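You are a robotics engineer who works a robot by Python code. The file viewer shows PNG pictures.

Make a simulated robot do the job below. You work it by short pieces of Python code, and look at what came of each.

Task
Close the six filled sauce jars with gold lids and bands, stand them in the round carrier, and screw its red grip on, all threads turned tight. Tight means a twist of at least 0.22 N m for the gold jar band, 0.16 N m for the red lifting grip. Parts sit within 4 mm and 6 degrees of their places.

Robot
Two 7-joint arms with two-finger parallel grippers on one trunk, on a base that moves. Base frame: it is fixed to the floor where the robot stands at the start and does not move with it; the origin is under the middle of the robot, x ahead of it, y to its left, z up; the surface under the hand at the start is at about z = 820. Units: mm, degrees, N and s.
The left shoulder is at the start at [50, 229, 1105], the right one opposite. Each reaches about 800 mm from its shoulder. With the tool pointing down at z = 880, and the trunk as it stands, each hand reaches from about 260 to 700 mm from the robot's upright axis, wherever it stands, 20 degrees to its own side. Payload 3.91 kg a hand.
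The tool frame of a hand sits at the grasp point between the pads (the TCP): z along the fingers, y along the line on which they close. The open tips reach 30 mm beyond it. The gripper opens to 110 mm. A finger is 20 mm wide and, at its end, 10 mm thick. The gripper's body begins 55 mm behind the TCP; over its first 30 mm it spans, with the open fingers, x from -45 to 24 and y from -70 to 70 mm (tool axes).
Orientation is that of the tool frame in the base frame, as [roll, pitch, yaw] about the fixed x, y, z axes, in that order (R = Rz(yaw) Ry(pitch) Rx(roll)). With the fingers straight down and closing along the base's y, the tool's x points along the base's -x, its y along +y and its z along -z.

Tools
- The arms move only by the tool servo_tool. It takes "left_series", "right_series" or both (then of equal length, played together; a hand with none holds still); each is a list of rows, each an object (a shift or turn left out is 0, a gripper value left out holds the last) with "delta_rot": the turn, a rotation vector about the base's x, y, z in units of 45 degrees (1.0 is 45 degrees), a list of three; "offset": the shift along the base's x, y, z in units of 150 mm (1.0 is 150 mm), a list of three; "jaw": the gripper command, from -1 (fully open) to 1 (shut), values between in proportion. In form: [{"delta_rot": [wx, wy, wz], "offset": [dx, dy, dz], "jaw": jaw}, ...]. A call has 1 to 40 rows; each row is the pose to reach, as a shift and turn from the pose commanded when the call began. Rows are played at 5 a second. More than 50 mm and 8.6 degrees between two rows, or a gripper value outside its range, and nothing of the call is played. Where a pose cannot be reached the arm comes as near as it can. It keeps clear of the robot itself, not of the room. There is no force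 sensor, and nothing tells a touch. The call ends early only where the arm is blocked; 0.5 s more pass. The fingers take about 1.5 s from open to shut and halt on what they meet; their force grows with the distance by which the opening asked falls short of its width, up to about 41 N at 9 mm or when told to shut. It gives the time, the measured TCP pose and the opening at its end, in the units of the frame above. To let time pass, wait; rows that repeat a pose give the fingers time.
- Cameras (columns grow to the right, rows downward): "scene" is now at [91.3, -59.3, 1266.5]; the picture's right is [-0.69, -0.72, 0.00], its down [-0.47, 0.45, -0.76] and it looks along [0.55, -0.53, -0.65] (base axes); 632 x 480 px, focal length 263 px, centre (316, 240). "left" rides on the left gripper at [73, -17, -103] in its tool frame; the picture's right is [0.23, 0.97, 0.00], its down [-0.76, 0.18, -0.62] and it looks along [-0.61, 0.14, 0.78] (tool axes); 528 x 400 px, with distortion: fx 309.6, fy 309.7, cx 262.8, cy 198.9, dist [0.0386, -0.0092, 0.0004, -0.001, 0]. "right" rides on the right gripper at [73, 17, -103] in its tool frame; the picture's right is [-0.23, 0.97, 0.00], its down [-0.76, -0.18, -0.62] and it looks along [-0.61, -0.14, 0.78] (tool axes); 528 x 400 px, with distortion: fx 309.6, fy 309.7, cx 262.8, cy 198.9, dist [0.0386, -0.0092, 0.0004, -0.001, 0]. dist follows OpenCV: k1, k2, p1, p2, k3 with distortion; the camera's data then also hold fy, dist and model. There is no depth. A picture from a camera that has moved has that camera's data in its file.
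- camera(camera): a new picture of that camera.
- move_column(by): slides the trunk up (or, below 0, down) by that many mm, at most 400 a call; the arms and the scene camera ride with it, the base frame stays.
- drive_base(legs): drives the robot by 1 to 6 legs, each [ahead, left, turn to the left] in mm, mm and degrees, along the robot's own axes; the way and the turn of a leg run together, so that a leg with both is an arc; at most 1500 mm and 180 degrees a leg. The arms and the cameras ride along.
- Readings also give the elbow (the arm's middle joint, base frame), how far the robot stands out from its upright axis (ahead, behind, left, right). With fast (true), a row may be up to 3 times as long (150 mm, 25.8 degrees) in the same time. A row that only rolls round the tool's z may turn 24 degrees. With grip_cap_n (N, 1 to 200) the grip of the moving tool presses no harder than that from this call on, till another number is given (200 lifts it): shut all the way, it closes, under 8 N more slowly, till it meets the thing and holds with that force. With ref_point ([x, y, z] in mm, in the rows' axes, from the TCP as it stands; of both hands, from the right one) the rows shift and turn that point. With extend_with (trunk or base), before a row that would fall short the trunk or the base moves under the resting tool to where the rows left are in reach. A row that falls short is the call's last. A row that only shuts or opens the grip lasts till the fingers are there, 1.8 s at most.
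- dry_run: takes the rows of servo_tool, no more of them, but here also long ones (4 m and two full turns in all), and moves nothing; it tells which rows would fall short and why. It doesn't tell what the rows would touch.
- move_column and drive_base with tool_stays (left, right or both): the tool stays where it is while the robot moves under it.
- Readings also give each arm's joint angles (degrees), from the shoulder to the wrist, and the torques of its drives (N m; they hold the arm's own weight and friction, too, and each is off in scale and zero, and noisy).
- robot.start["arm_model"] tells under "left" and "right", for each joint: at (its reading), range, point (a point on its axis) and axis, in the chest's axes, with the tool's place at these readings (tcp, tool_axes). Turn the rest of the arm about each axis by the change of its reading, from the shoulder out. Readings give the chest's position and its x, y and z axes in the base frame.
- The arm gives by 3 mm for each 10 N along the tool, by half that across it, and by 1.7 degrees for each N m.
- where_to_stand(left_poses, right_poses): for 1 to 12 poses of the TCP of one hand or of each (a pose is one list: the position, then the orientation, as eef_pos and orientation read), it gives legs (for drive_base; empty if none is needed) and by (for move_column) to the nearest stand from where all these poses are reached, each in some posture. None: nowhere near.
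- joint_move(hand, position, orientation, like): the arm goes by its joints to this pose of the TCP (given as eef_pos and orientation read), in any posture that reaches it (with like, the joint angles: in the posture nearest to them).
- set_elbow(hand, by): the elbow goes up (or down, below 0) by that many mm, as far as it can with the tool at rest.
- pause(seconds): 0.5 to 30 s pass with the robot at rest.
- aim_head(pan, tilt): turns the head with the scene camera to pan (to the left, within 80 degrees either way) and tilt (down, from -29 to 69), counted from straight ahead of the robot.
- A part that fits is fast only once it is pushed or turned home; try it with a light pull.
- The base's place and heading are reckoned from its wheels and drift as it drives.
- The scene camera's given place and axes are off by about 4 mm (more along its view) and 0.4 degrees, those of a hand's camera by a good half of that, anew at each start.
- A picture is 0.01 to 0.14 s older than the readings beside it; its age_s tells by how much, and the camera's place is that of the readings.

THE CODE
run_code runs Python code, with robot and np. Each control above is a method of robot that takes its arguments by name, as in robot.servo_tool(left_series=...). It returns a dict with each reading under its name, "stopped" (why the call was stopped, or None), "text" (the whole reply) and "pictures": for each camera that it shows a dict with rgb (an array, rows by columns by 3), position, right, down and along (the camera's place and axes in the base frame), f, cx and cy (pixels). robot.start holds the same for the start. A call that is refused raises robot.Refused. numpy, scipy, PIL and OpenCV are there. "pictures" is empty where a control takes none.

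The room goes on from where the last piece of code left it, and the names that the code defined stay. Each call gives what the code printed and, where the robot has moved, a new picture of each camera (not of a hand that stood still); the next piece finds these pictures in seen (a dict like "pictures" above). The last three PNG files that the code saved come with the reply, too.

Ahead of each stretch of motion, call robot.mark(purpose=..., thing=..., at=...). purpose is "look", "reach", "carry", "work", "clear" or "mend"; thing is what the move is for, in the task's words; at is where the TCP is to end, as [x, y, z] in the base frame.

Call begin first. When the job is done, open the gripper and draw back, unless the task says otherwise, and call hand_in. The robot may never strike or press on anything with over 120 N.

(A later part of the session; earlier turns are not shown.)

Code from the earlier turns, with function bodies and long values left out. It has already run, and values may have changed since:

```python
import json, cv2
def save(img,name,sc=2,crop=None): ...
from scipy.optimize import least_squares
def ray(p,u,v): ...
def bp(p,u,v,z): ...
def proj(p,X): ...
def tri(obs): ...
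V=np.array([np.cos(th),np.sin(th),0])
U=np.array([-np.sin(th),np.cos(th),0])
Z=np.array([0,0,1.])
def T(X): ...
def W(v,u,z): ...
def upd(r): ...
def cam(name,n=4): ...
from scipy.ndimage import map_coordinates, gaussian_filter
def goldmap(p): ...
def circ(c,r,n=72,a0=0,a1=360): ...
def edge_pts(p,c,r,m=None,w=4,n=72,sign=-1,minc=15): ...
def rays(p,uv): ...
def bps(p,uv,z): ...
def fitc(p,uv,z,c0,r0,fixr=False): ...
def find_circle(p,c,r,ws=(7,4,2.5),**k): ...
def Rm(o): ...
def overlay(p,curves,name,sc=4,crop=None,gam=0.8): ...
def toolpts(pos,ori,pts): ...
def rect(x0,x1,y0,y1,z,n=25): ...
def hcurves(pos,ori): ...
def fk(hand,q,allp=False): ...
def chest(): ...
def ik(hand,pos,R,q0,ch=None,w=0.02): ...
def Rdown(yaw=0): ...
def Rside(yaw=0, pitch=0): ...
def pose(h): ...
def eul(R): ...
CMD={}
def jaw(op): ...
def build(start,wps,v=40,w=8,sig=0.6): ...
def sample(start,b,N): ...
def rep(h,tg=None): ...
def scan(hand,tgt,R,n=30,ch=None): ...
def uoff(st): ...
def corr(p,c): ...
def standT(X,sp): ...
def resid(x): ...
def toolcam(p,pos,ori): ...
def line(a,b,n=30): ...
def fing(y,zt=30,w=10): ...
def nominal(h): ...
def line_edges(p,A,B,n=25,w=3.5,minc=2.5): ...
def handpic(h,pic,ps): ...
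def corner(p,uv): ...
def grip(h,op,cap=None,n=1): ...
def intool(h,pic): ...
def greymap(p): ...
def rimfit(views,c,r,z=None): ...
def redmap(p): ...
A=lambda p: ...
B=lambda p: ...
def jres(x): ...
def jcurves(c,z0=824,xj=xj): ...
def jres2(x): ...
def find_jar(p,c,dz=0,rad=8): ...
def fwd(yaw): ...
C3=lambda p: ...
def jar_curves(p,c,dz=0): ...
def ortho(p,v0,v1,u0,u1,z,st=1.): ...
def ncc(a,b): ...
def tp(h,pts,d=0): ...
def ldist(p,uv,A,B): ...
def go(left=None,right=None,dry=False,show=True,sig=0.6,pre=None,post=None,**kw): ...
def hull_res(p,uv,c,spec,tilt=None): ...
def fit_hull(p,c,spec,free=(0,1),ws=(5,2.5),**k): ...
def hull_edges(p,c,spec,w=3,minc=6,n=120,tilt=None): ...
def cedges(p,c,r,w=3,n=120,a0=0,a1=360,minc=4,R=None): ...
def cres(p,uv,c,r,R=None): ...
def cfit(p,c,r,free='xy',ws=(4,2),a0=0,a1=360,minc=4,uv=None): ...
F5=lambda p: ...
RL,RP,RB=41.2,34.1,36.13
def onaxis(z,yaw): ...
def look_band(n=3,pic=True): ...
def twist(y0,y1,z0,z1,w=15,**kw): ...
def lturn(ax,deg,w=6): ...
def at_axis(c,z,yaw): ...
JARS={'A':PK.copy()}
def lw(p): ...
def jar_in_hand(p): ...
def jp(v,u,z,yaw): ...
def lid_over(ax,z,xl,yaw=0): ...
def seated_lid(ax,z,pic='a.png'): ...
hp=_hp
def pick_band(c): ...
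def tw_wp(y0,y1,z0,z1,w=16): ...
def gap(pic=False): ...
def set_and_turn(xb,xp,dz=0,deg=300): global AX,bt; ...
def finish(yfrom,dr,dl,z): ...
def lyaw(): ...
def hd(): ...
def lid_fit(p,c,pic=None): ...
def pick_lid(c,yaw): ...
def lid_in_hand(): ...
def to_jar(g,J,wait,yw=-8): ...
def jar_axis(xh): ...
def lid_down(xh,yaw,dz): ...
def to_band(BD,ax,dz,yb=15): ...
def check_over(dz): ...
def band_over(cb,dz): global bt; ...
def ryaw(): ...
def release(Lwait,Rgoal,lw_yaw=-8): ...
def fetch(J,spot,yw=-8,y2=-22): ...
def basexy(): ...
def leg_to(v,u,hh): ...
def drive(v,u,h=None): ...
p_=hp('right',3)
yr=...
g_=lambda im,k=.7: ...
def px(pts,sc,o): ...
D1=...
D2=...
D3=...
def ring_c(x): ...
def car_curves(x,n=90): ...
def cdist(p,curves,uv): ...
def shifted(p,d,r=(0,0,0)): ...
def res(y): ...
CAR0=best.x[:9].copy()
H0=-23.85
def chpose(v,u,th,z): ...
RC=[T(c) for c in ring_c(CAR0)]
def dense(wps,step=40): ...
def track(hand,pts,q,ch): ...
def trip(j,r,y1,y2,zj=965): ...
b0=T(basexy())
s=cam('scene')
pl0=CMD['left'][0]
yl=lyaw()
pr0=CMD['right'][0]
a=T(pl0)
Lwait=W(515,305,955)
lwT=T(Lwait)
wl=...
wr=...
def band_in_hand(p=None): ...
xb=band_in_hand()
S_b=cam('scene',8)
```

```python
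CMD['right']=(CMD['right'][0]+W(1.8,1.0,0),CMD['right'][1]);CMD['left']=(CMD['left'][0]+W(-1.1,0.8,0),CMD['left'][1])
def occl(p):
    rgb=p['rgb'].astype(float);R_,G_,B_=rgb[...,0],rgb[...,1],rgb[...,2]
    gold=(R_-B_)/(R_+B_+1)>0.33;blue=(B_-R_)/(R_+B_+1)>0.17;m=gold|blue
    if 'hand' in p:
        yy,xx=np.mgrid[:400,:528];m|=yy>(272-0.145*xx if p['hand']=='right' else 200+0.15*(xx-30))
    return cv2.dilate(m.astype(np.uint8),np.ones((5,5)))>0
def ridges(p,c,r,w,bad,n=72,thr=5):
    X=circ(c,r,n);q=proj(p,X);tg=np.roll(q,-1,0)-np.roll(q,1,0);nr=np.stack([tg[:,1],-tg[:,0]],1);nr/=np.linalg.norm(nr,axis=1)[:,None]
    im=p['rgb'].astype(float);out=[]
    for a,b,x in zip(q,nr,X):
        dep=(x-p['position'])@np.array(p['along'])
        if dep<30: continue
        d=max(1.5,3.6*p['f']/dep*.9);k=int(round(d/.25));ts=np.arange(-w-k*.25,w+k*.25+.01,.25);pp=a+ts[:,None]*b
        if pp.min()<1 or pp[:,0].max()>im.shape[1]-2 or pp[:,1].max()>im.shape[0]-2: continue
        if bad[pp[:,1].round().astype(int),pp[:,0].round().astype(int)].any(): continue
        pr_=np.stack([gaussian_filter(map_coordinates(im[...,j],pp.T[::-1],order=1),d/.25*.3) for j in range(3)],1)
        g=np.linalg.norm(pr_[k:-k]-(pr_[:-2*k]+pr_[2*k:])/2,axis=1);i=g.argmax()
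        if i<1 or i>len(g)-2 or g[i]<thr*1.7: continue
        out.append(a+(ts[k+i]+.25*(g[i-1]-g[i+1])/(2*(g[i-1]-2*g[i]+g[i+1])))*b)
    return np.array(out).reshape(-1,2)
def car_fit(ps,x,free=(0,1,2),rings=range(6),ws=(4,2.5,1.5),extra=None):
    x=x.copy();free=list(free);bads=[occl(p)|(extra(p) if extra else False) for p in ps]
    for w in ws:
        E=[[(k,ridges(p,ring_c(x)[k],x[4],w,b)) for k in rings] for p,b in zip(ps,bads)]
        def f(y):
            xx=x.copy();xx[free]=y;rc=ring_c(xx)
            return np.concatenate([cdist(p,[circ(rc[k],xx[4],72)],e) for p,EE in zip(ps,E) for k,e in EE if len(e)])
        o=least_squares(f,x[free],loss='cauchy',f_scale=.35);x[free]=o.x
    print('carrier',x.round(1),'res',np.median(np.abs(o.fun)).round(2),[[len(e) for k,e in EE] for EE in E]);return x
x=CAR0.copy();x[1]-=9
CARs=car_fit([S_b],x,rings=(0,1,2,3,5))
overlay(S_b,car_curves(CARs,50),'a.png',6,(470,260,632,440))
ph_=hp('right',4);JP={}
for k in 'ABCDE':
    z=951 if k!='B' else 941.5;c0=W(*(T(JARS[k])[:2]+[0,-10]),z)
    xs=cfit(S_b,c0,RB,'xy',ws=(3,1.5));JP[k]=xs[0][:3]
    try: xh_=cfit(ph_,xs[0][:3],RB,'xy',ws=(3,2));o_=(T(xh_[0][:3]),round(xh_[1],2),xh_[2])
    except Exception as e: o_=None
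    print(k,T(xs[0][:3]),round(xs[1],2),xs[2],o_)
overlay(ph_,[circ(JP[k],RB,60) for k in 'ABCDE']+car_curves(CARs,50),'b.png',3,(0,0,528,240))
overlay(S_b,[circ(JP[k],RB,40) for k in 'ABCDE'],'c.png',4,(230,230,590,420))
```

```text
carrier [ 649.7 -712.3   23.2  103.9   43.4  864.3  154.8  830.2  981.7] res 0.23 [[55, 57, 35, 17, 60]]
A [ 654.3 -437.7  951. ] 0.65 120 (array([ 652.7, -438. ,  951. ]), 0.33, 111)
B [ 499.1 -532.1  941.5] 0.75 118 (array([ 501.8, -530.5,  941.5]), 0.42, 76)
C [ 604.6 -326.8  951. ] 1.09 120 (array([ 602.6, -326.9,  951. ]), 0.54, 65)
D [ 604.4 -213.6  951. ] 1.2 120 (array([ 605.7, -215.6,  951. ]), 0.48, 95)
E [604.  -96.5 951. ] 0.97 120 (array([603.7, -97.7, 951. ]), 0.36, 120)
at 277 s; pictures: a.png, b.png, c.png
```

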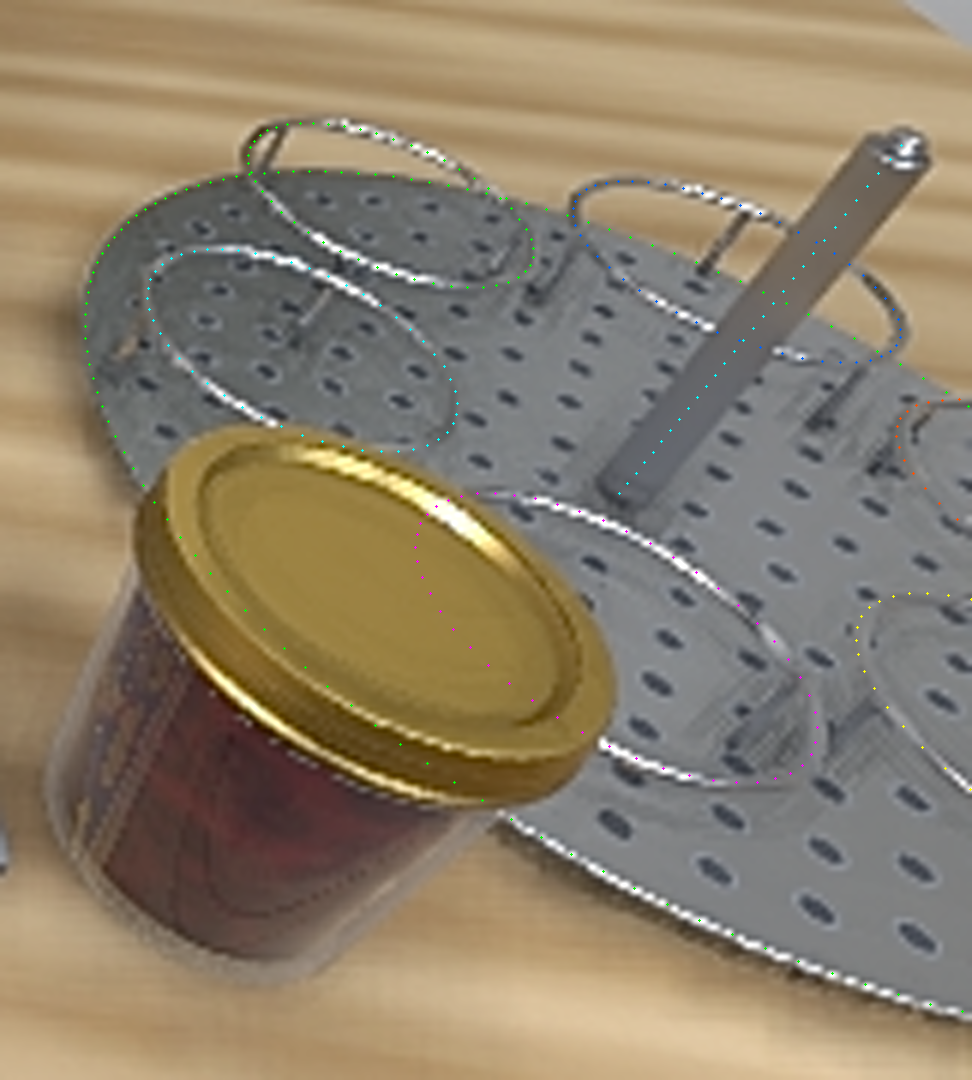

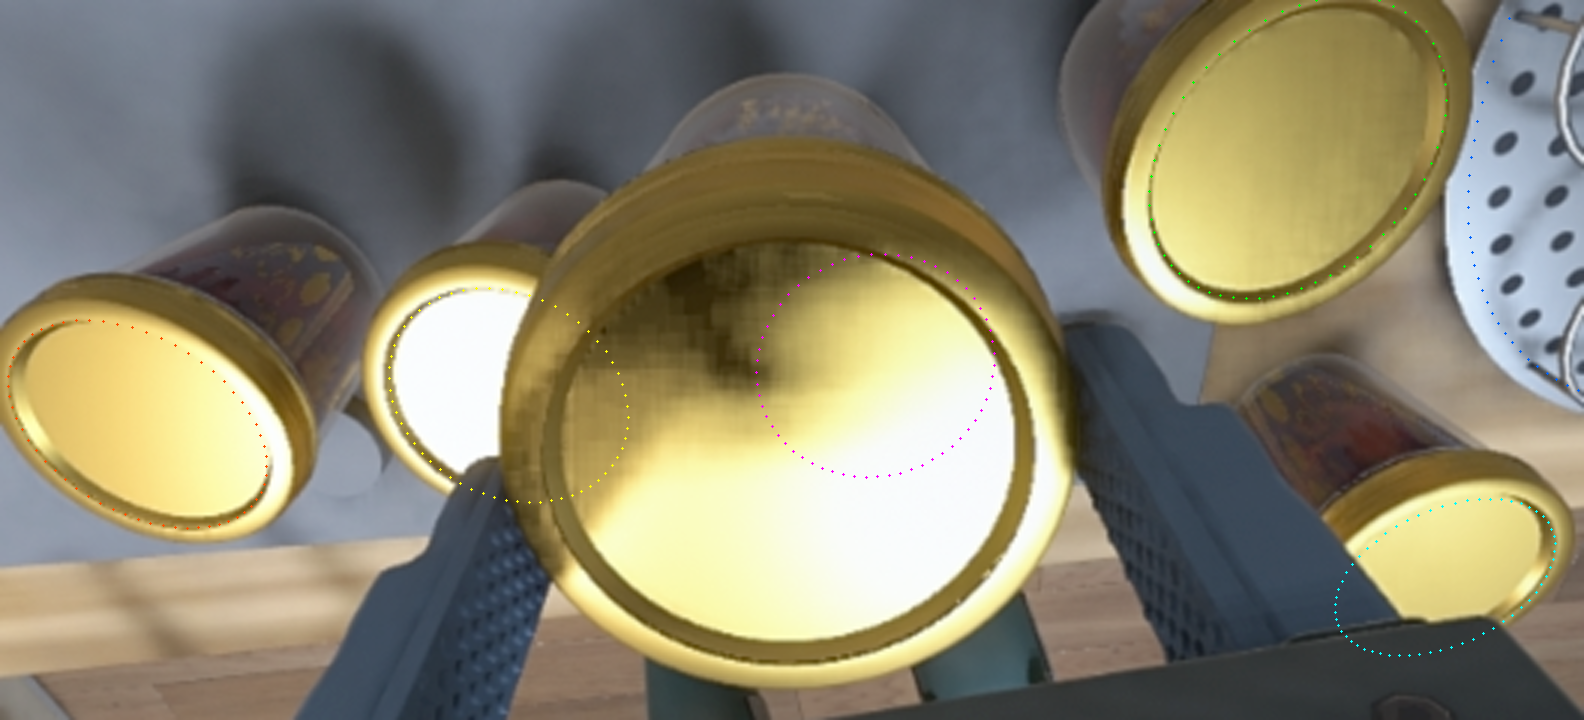

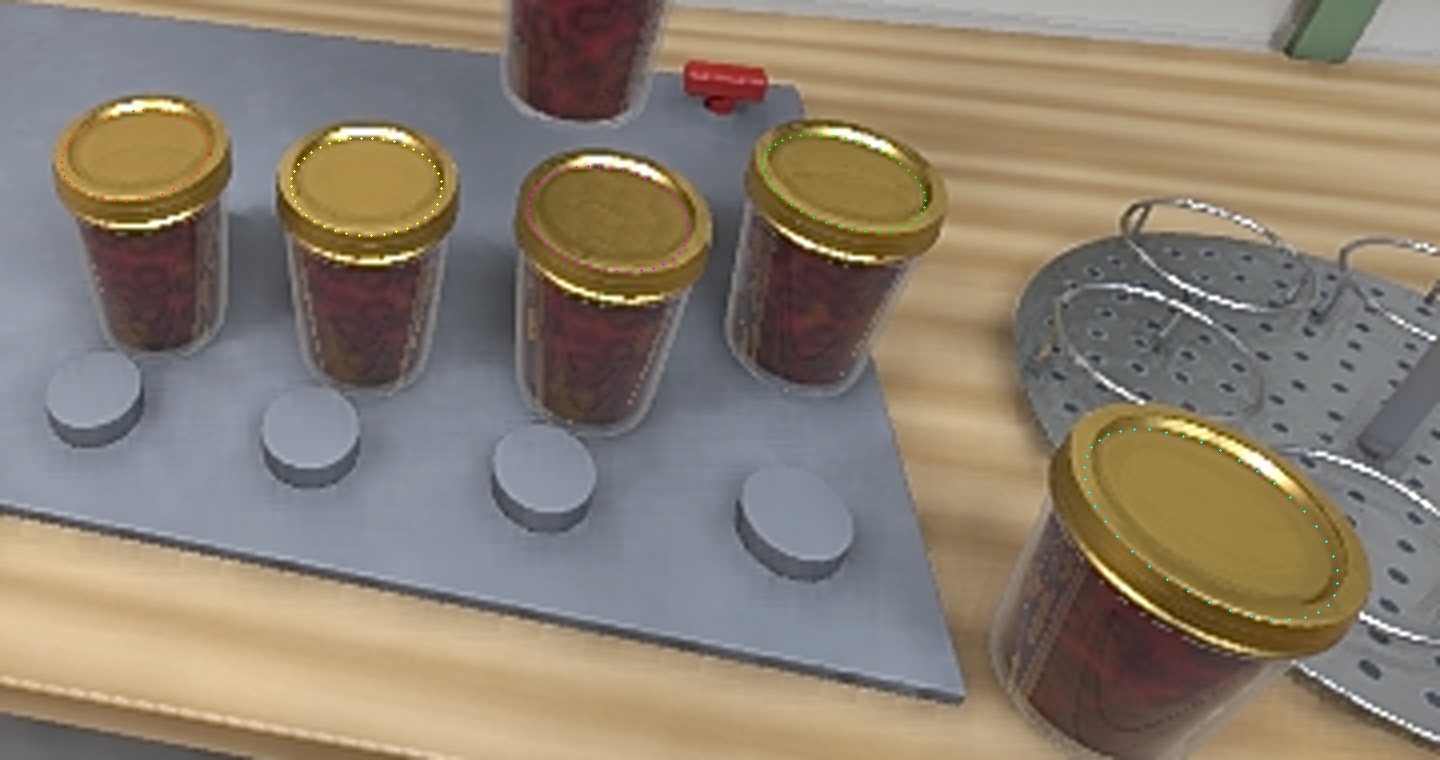

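```python
bt=np.r_[xb[:2],0];r5=ring_c(CARs)[5]
wr=[dict(p=W(725,-520,1106),R=Rdown(-150),v=40),dict(p=W(745,-670,1050),R=Rdown(-133),v=40),dict(p=at_axis(r5,1022,-126),R=Rdown(-126),v=26)]
go(right=wr,dry=True)
robot.mark(purpose='carry',thing='closed sauce jar',at=at_axis(r5,966,-126).tolist())
go(right=wr)
ph1=hp('right',4);xb=band_in_hand(ph1)
overlay(ph1,car_curves(CARs,50),'a.png',3,(0,0,528,290))
```

```text
16 every row is in reach
rows 16 t 281.0 stopped None
right [ 730.5 -777.2 1022. ] err [-1.  -0.7  0. ] rot [-0.1  0.1 -0. ] open 86.7 q [117.6, 76.1, -104.0, 50.2, -93.4, 103.9, -57.2] elbow [ 442.  -739.9 1139.9] tq [10.02, -9.08, 5.69, -0.01, 0.0, -0.1, 0.21]
band in hand [ 2.4   0.04 14.22 36.13  0.07  0.32] 0.04 120
at 281 s; pictures: scene, right, a.png
```

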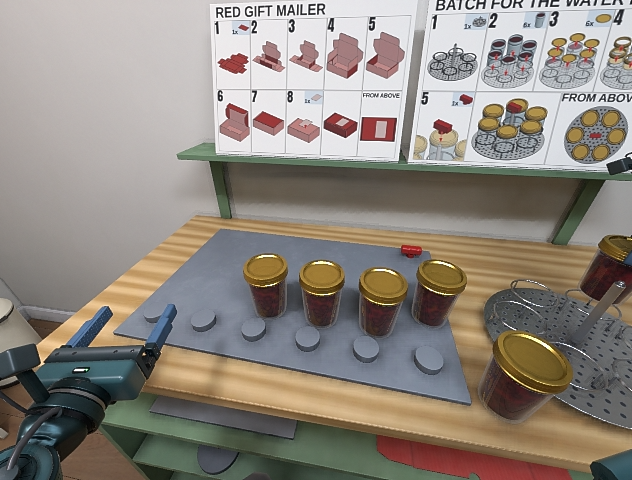

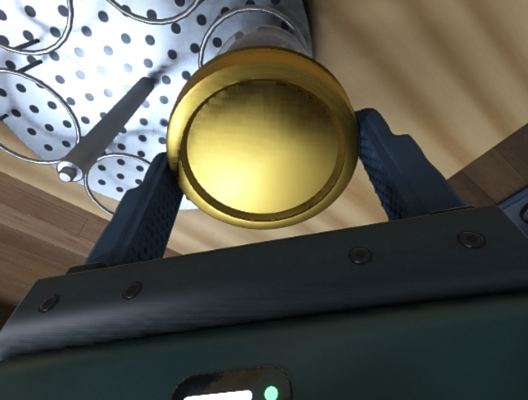

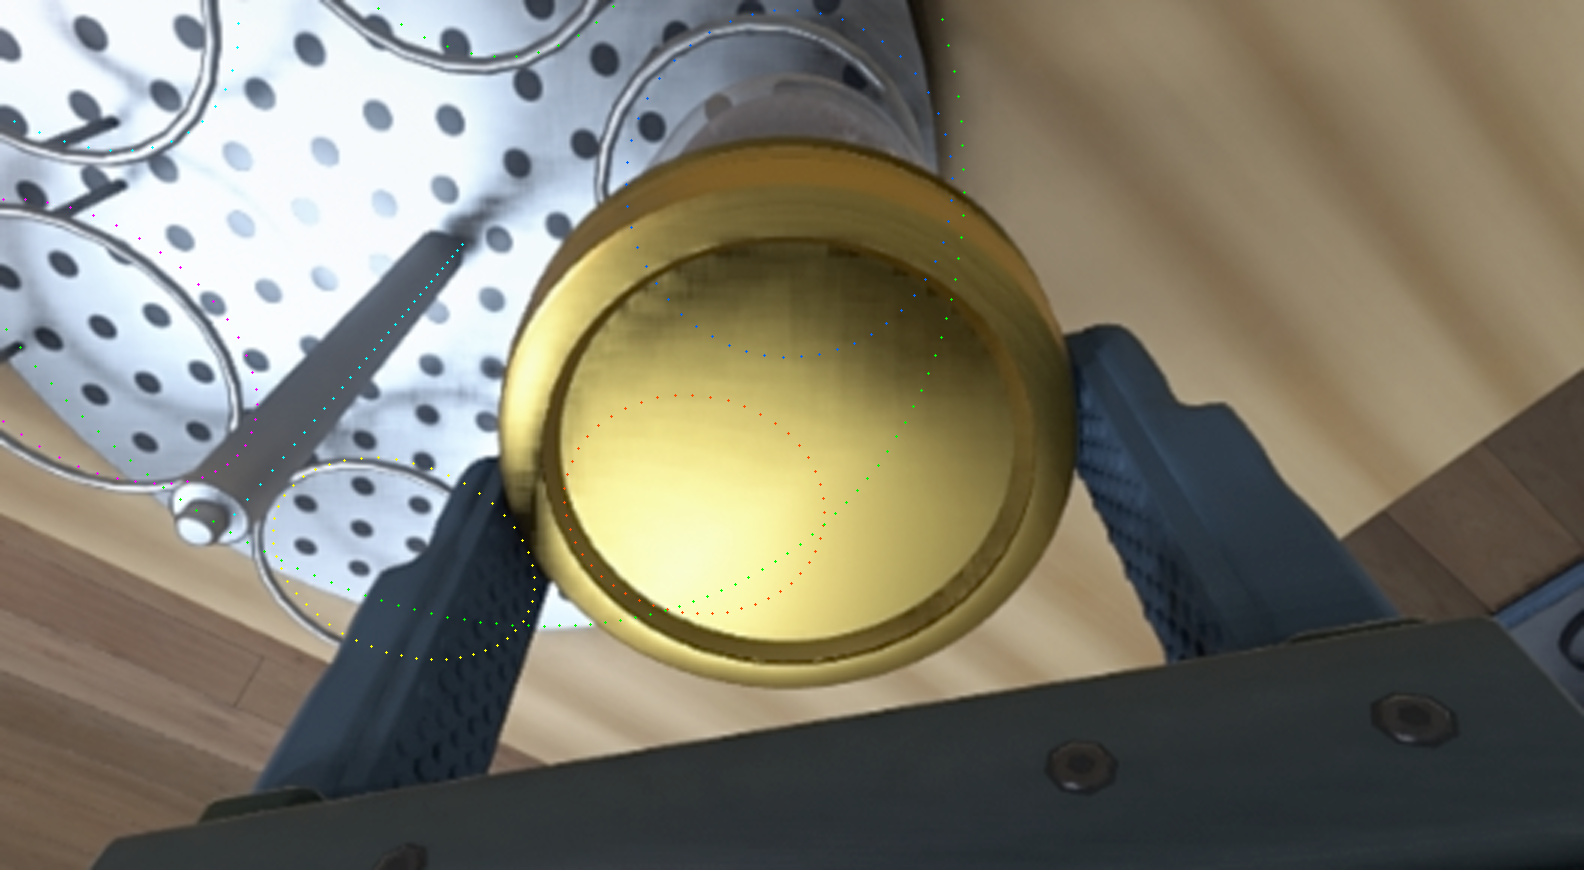

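```python
x=CARs.copy();x[:2]+=[-6,5]
CAR=car_fit([ph1],x,rings=(0,1,2,3,5),ws=(6,4,2.5,1.5))
CARz=car_fit([ph1],CAR,free=(0,1,2,5),rings=(0,1,2,3,5),ws=(2.5,1.5))
CARf=car_fit([ph1,ph_],CAR,free=(0,1,2,3,4,5),rings=(0,1,2,3,5),ws=(2.5,1.5))
overlay(ph1,car_curves(CAR,50),'a.png',4,(0,0,360,240))
overlay(ph_,car_curves(CAR,50),'b.png',5,(400,0,528,200))
print(ph1['given'],ph_['given'])
```

```text
carrier [ 645.  -709.6   23.9  103.9   43.4  864.3  154.8  830.2  981.7] res 0.46 [[5, 11, 22, 19, 10]]
carrier [ 644.9 -709.7   24.   103.9   43.4  864.3  154.8  830.2  981.7] res 0.47 [[5, 11, 23, 19, 10]]
carrier [ 643.1 -709.5   24.   105.5   44.2  860.9  154.8  830.2  981.7] res 0.43 [[5, 11, 24, 19, 12], [0, 2, 0, 0, 0]]
(array([-2.2, -0.1, -1.9]), array([-0.03,  0.19, -0.02])) (array([-1.1, -1.2, -2.6]), array([0.01, 0.23, 0.08]))
at 281 s; pictures: a.png, b.png
```

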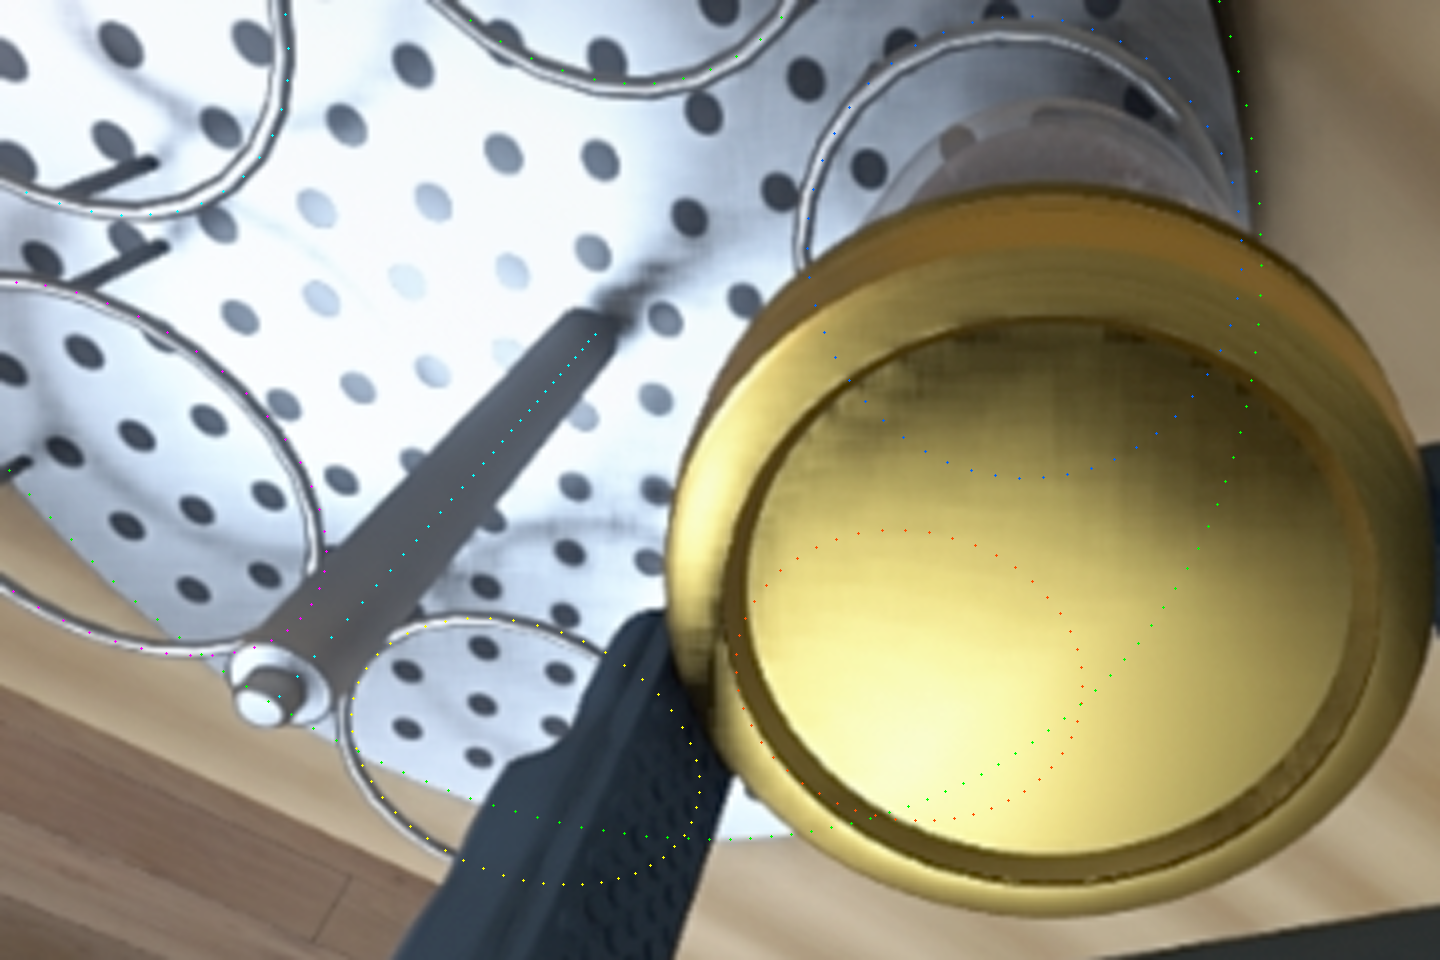

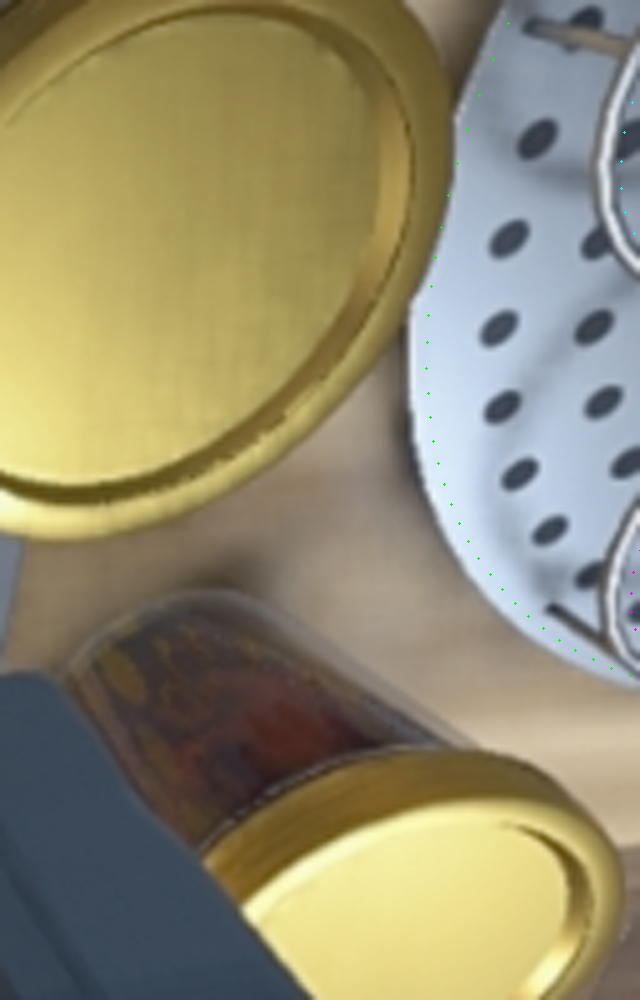

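```python
D4={'p':ph1,'rings':px([(283,20),(283,70),(272,125),(245,172),(200,202),(140,213),(80,208),(30,197),(440,5),(490,45),(550,75),(630,90),(700,80),(755,48),(788,8),(802,260),(803,215),(818,160),(850,108),(900,67),(960,41),(1020,33),(1090,48),(1150,85),(1195,135),(10,279),(70,286),(130,310),(200,358),(260,420),(300,485),(315,550),(5,588),(60,620),(130,644),(200,649),(590,648),(540,628),(470,618),(410,628),(365,660),(344,715),(355,770),(395,820),(445,852)],4,(0,0)),
 'plate':px([(1213,10),(1232,70),(1245,140),(1248,210),(10,490),(60,540),(120,592),(170,636),(380,768),(470,803),(740,839),(785,837)],4,(0,0)),'rod':px([(596,328),(259,706)],4,(0,0))}
D5={'p':ph_,'rings':px([(633,48),(612,100),(604,165),(615,225),(635,262),(632,520),(615,565),(611,615),(628,660)],5,(400,0)),'plate':px([(503,3),(480,60),(411,310),(409,380),(418,460),(445,530),(490,595),(550,648),(620,682)],5,(400,0))}
def res2(y,DS,show=False):
    out=[]
    for j,(D,new,sp,sr) in enumerate(DS):
        x=y[:9].copy()
        if not new: x[:3]=y[9:12]
        cv=car_curves(x,60);d=y[12+6*j:15+6*j];r=y[15+6*j:18+6*j];p=shifted(D['p'],d,r)
        a=[cdist(p,cv[:6],D['rings']),cdist(p,cv[6:7],D['plate'])*.7,d/sp*.4,r/sr*.4]
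        if 'rod' in D: a.append((proj(p,cv[7][[0,-1]])-D['rod']).ravel())
        if show: print(j,'rms rings',np.sqrt((a[0]**2).mean()).round(2),'plate',np.sqrt((a[1]**2).mean()).round(2),'d',T(d),'r',r.round(2),a[4:] )
        out+=a
    return np.concatenate(out)
for DS in ([(D4,1,.7,.12),(D5,1,.7,.12)],[(D4,1,.7,.12),(D5,1,.7,.12),(D1,0,2,.3),(D2,0,4,.4),(D3,0,1,.2)]):
    o=least_squares(res2,np.r_[CAR,CAR0[:3],np.zeros(6*len(DS))],args=(DS,),loss='soft_l1',f_scale=.6)
    print(o.x[:12].round(1));res2(o.x,DS,True)
CAR=o.x[:9].copy();print([T(c) for c in ring_c(CAR)])
overlay(ph1,car_curves(CAR,50),'a.png',4,(0,0,360,240))
```

```text
[ 642.3 -708.1   23.2  104.2   43.5  862.5  155.6  829.1  982.4  651.9
 -688.3   36.5]
0 rms rings 0.46 plate 0.43 d [ 0.2  0.1 -0.2] r [ 0.1   0.02 -0.01] [array([-2.17,  2.45,  0.31,  0.27])]
1 rms rings 0.39 plate 0.26 d [-0.2 -0.1  0.2] r [ 0.01  0.07 -0.05] []
[ 642.5 -707.9   23.1  104.1   43.5  863.3  155.3  829.4  982.7  647.9
 -703.    24.1]
0 rms rings 0.47 plate 0.53 d [ 0.2  0.2 -0.1] r [ 0.14  0.04 -0.02] [array([-2.02,  2.34,  0.33,  0.11])]
1 rms rings 0.37 plate 0.25 d [-0.2 -0.2  0.3] r [-0.02  0.07 -0.04] []
2 rms rings 0.56 plate 0.48 d [ 1.1  0.9 -0. ] r [0.06 0.04 0.75] []
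3 rms rings 0.46 plate 0.35 d [-3.6 -2.3 -0.9] r [-0.05 -0.27  0.18] [array([-0.34,  0.31, -0.23, -0.73])]
4 rms rings 0.94 plate 0.79 d [-0.1 -0.1 -0.4] r [-0.23 -0.12 -0.47] []
[array([ 738.2, -666.9,  863.3]), array([ 654.9, -604.5,  863.3]), array([ 559.2, -645.4,  863.3]), array([ 546.7, -748.8,  863.3]), array([ 630. , -811.2,  863.3]), array([ 725.8, -770.3,  863.3])]
at 281 s; pictures: a.png
```

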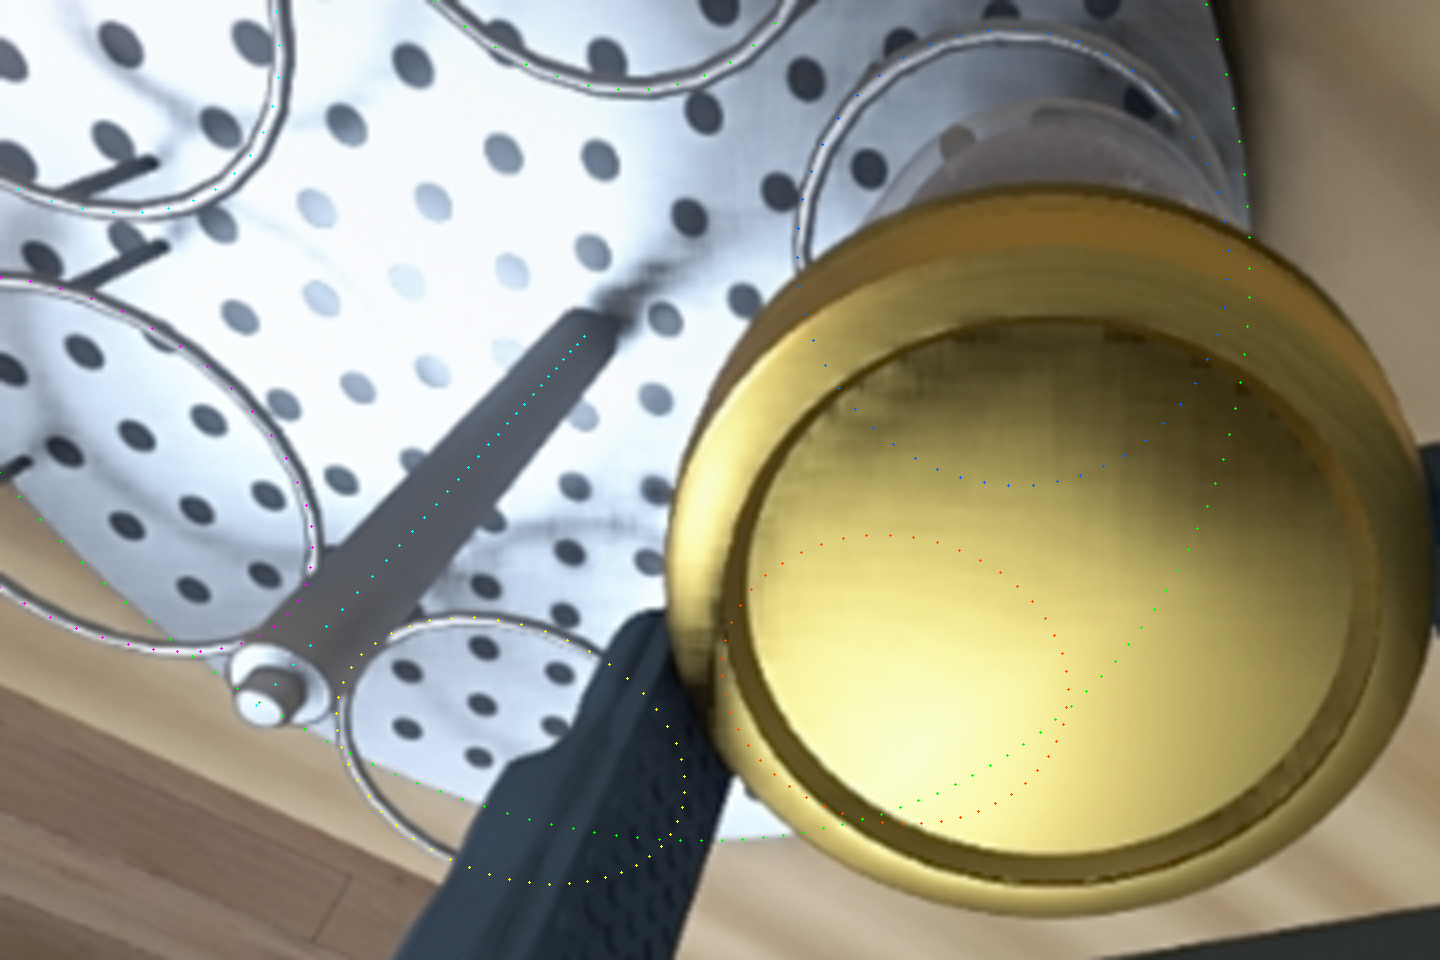

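```python
def lower_in(k,yaw,xb,zp=829.5):
    global bt
    bt=np.r_[xb[:2],0];r=ring_c(CAR)[k];z=zp+122+xb[2]-.7
    go(right=[dict(p=at_axis(r,z+45,yaw),R=Rdown(yaw),v=8),dict(p=at_axis(r,z+5,yaw),v=13),dict(p=at_axis(r,z,yaw),v=4)])
    p=hp('right',3);x=band_in_hand(p);return p,x
p2_,x2=lower_in(5,-126,xb)
overlay(p2_,car_curves(CAR,50),'a.png',4,(0,0,360,240))
```

```text
rows 9 t 283.0 stopped None
right [ 723.4 -770.8  968.4] err [-1.   1.4  3.4] rot [-0.3 -0.1 -0.1] open 86.7 q [111.2, 80.8, -104.9, 57.9, -90.5, 96.8, -53.4] elbow [ 425.4 -753.4 1121.3] tq [6.45, -6.39, 4.39, -0.44, 0.14, -0.17, 0.15]
band in hand [ 2.39  0.04 14.25 36.13  0.08  0.19] 0.05 118
at 283 s; pictures: scene, right, left, a.png
```

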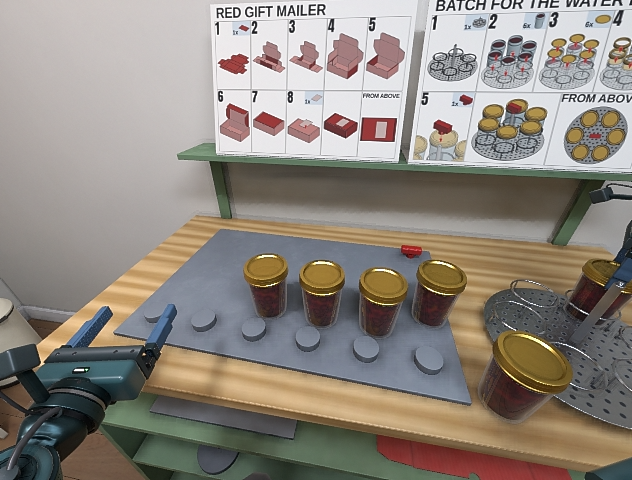

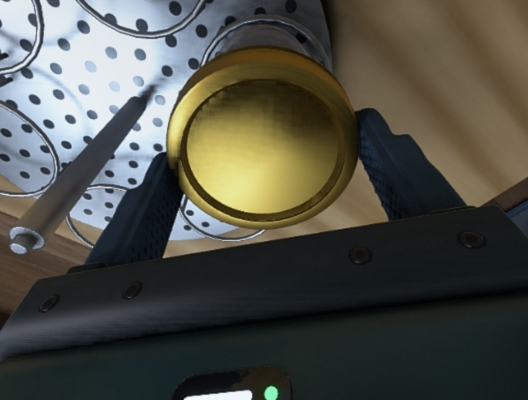

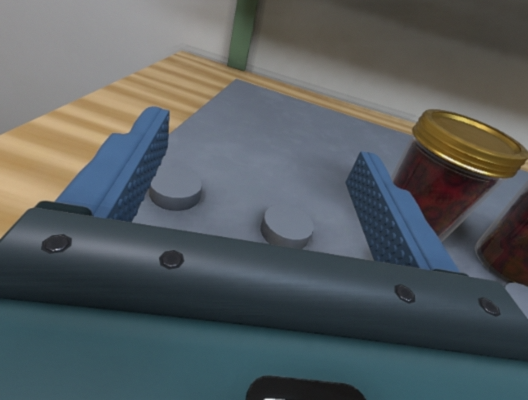

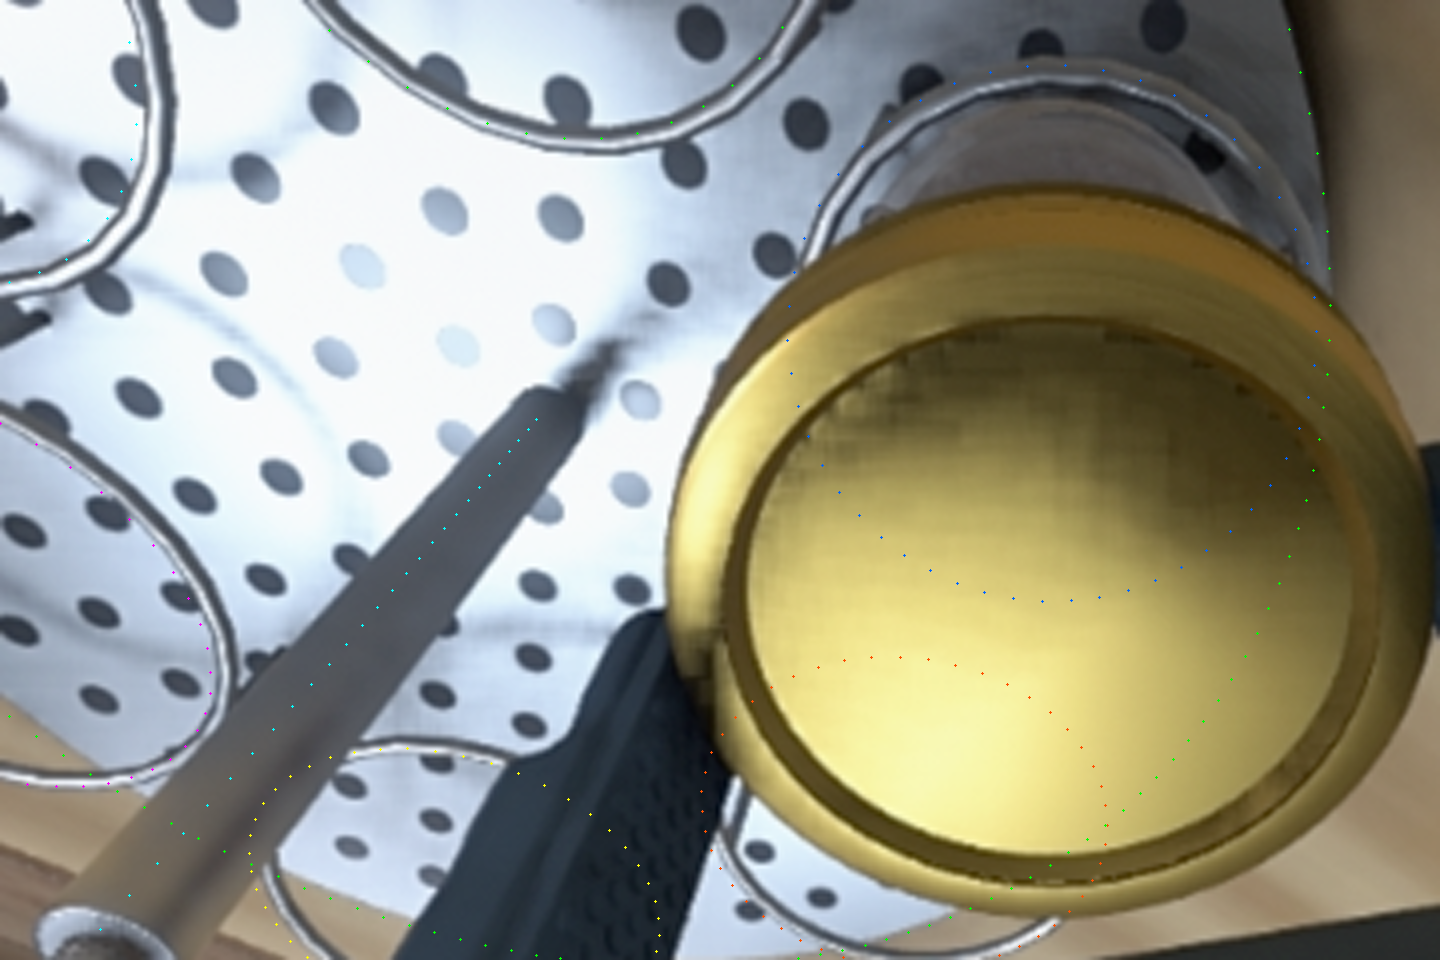

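```python
t=intool('right',p2_)
uv5=px([(815,245),(835,195),(875,147),(930,108),(990,86),(1050,78),(1110,85),(1170,107),(1225,145),(1270,195)],4,(0,0))
for zt in (102,104,106):
    print(cfit(t,[2,0,zt],43.5,'xy',ws=(1,),uv=uv5))
D6={'p':shifted(p2_,Z*3.2),'rings':np.vstack([uv5,px([(143,10),(160,90),(153,170),(120,235),(65,275),(10,290),(320,10),(390,72),(480,120),(590,141),(690,123),(760,75),(805,10),(10,412),(90,470),(165,545),(215,620),(226,690),(10,772),(80,780),(150,770),(365,750),(420,746),(490,756),(268,880),(295,930),(728,830),(760,895),(830,942),(1000,945),(1050,922)],4,(0,0))]),'plate':px([(1285,5),(1312,90),(1326,180),(1330,270),(5,697),(70,745),(300,872),(400,915),(760,945),(830,938),(930,912)],4,(0,0))}
DS=[(D6,1,.7,.12)]
def res3(z):
    y=np.r_[CAR,CAR0[:3],np.zeros(6)];y[[0,1,2,5,7]]=z;return res2(y,DS)
o=least_squares(res3,CAR[[0,1,2,5,7]],loss='soft_l1',f_scale=.6);print(o.x,np.sqrt((o.fun**2).mean()))
DS=[(D4,1,.7,.12),(D5,1,.7,.12),(D6,1,1,.15),(D1,0,2,.3),(D2,0,4,.4),(D3,0,1,.2)]
o=least_squares(res2,np.r_[CAR,CAR0[:3],np.zeros(6*len(DS))],args=(DS,),loss='soft_l1',f_scale=.6);print(o.x[:12].round(1));_=res2(o.x,DS,True)
```

```text
(array([  0.61,  -0.29, 102.  ,  43.5 ,   0.  ,   0.  ]), 0.05757795632967344, 10)
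(array([  0.37,  -0.35, 104.  ,  43.5 ,   0.  ,   0.  ]), 0.05812307978341735, 10)
(array([  0.13,  -0.44, 106.  ,  43.5 ,   0.  ,   0.  ]), 0.08532864154652131, 10)
[ 641.42 -709.23   23.    862.56  828.23] 0.8987282724380693
[ 642.2 -708.5   23.1  104.1   43.3  862.9  155.4  828.9  982.4  647.9
 -703.1   24.1]
0 rms rings 0.47 plate 0.52 d [-0.1 -0.3 -0.2] r [ 0.09  0.02 -0.05] [array([-1.97,  2.27,  0.48,  0.19])]
1 rms rings 0.43 plate 0.31 d [-0.2 -0.2  0.5] r [-0.03  0.08 -0.04] []
2 rms rings 0.77 plate 1.15 d [0.9 1.5 0.1] r [-0.09  0.1   0.08] []
3 rms rings 0.56 plate 0.49 d [ 1.6  0.7 -0.1] r [0.11 0.1  0.74] []
4 rms rings 0.47 plate 0.4 d [-3.5 -2.6 -1. ] r [-0.03 -0.25  0.18] [array([-0.35,  0.35, -0.21, -0.78])]
5 rms rings 0.96 plate 0.74 d [-0.2 -0.  -0.5] r [-0.2  -0.1  -0.48] []
at 283 s; pictures: none, as the robot has not moved
```

```python
CAR=o.x[:9].copy();CAR[:2]=[641.8,-708.8];ZP=831.0
JP['A']=W(652.7,-437.5,951);JP['B']=W(500.5,-530.5,941.5);JP['C']=W(603.5,-326.8,951);JP['D']=W(604,-214,951);JP['E']=W(603.7,-97,951)
def ryaw(): 
    R=CMD['right'][1];return np.degrees(np.arctan2(-R[:,0]@U,-R[:,0]@V))
def jar_top(c,pic='a.png'):
    p=hp('right',3);x=cfit(p,c,RB,'xy',ws=(7,4,2));x2=cfit(p,x[0][:3],RB,'xyz',ws=(2,))
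    print('jar top',T(x[0][:3]),round(x[1],2),x[2],'free z',T(x2[0][:3]),round(x2[1],2))
    overlay(p,[circ(x2[0][:3],RB,90)]+car_curves(CAR,50),pic,3,(0,0,528,260));return x[0][:3],x2[0][:3],p
def to_next(name,yaw,zt=1035,via=()):
    c=JP[name];p0=CMD['right'][0];look=np.r_[c[:2],c[2]+14.5+52]
    d=np.linalg.norm((look-p0)[:2]);mid=np.r_[(look+(p0-look)*min(.5,60/d))[:2],max(zt-8,look[2]+6)]
    wr=[dict(p=p0+Z*25,v=15,op=95),dict(p=np.r_[p0[:2],zt],v=26,op=95)]+[dict(p=q,v=42,op=100) for q in via]+[dict(p=mid,R=Rdown(yaw),v=42,op=100),dict(p=look,v=26)]
    go(right=wr,dry=True)
    robot.mark(purpose='reach',thing='closed sauce jar',at=np.r_[c[:2],c[2]+14.5].tolist())
    go(right=wr,pre={'right':95})
    return jar_top(c)
cB,cBz,p3=to_next('B',-115)
```

```text
15 every row is in reach
rows 15 t 286.9 stopped None
right [ 499.4 -529.1 1007.8] err [-1.1  1.4 -0.2] rot [-0.5 -0.   0.1] open 99.5 q [113.3, 92.6, -90.2, 134.2, -74.7, 107.3, 2.8] elbow [ 375.4 -785.1 1101.9] tq [4.12, -4.23, 4.37, -1.73, -0.05, 0.02, 0.21]
jar top [ 498.3 -533.5  941.5] 0.48 116 free z [ 498.8 -534.2  941.4] 0.4
at 287 s; pictures: scene, right, left, a.png
```

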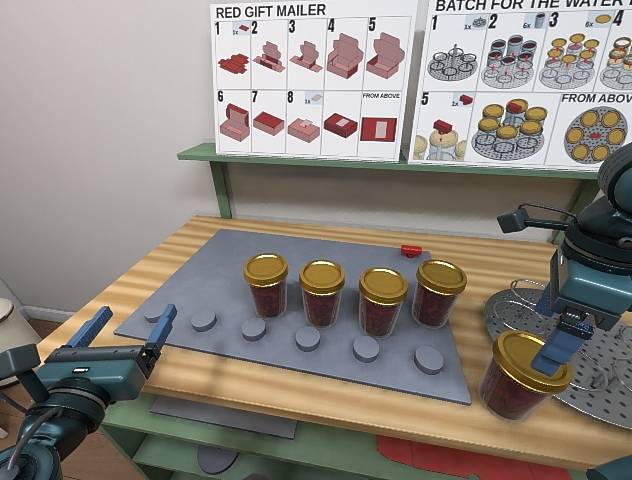

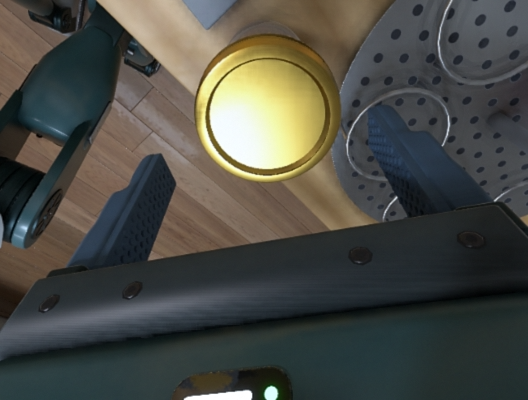

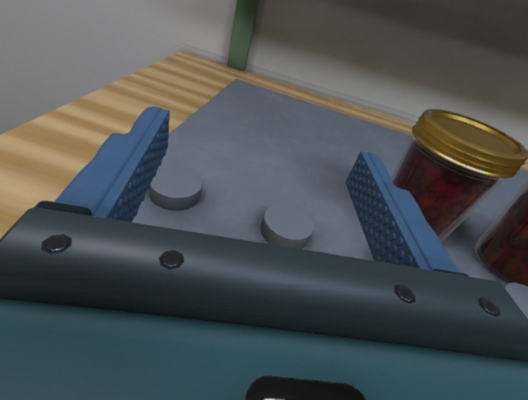

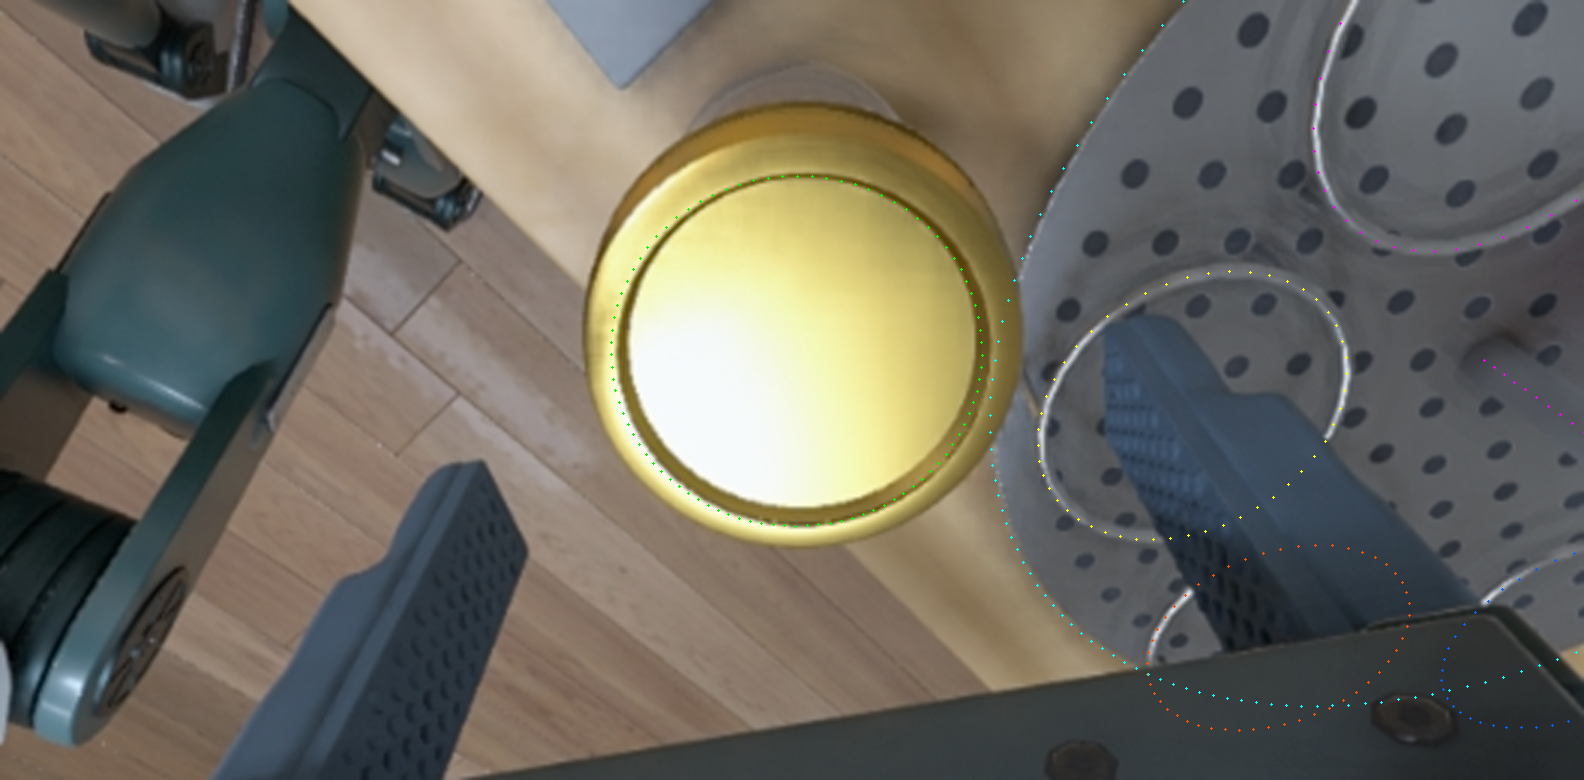

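```python
def pedges(p,c,r,w,pol,n=120,minc=3):
    q=proj(p,circ(c,r,n));tg=np.roll(q,-1,0)-np.roll(q,1,0);nr=np.stack([tg[:,1],-tg[:,0]],1);nr/=np.linalg.norm(nr,axis=1)[:,None]
    nr*=np.sign(((q-q.mean(0))*nr).sum(1))[:,None];im=p['rgb'].astype(float).mean(2);ts=np.arange(-w,w+.01,.25);out=[]
    for a,b in zip(q,nr):
        pp=a+ts[:,None]*b
        if pp.min()<1 or pp[:,0].max()>526 or pp[:,1].max()>398: continue
        g=pol*np.gradient(gaussian_filter(map_coordinates(im,pp.T[::-1],order=1),2),.25);i=g.argmax()
        if i<2 or i>len(ts)-3 or g[i]<minc: continue
        out.append(a+(ts[i]+.25*(g[i-1]-g[i+1])/(2*(g[i-1]-2*g[i]+g[i+1])))*b)
    return np.array(out).reshape(-1,2)
def top_fit(p,c):
    im=gaussian_filter(np.log(p['rgb'].astype(float).mean(2)+15),.6);gy,gx=np.gradient(im)
    def score(cc):
        q=proj(p,circ(cc,RB,120));t=np.roll(q,-1,0)-np.roll(q,1,0);n=np.stack([t[:,1],-t[:,0]],1);n/=np.linalg.norm(n,axis=1)[:,None]
        n*=np.sign(((q-q.mean(0))*n).sum(1))[:,None];g=map_coordinates(gx,q.T[::-1],order=1)*n[:,0]+map_coordinates(gy,q.T[::-1],order=1)*n[:,1]
        return np.minimum(np.where(g>0,g,-.5*g),.08).sum()
    c=np.array(c,float)
    for R,stp in((6,.5),(.6,.15)):
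        cand=[c+[a,b,0] for a in np.arange(-R,R+.01,stp) for b in np.arange(-R,R+.01,stp)];c=cand[int(np.argmax([score(k) for k in cand]))]
    x=cfit(p,c,RB,'xy',ws=(1.25,));x2=cfit(p,x[0][:3],RB,'xyz',ws=(1.25,))
    print('jar top',T(c),T(x[0][:3]),round(x[1],2),x[2],'free z',T(x2[0][:3]),round(x2[1],2));return x[0][:3],x2[0][:3]
def jar_top(c,pic='a.png'):
    p=hp('right',3);a,b=top_fit(p,c)
    overlay(p,[circ(b,RB,90)]+car_curves(CAR,50),pic,3,(0,0,528,260));return a,b,p
cB,cBz,p3=jar_top(JP['B'])
```

```text
jar top [ 500.1 -534.9  941.5] [ 500.1 -534.9  941.5] 0.21 120 free z [ 500.3 -534.5  942.5] 0.04
at 287 s; pictures: a.png
```

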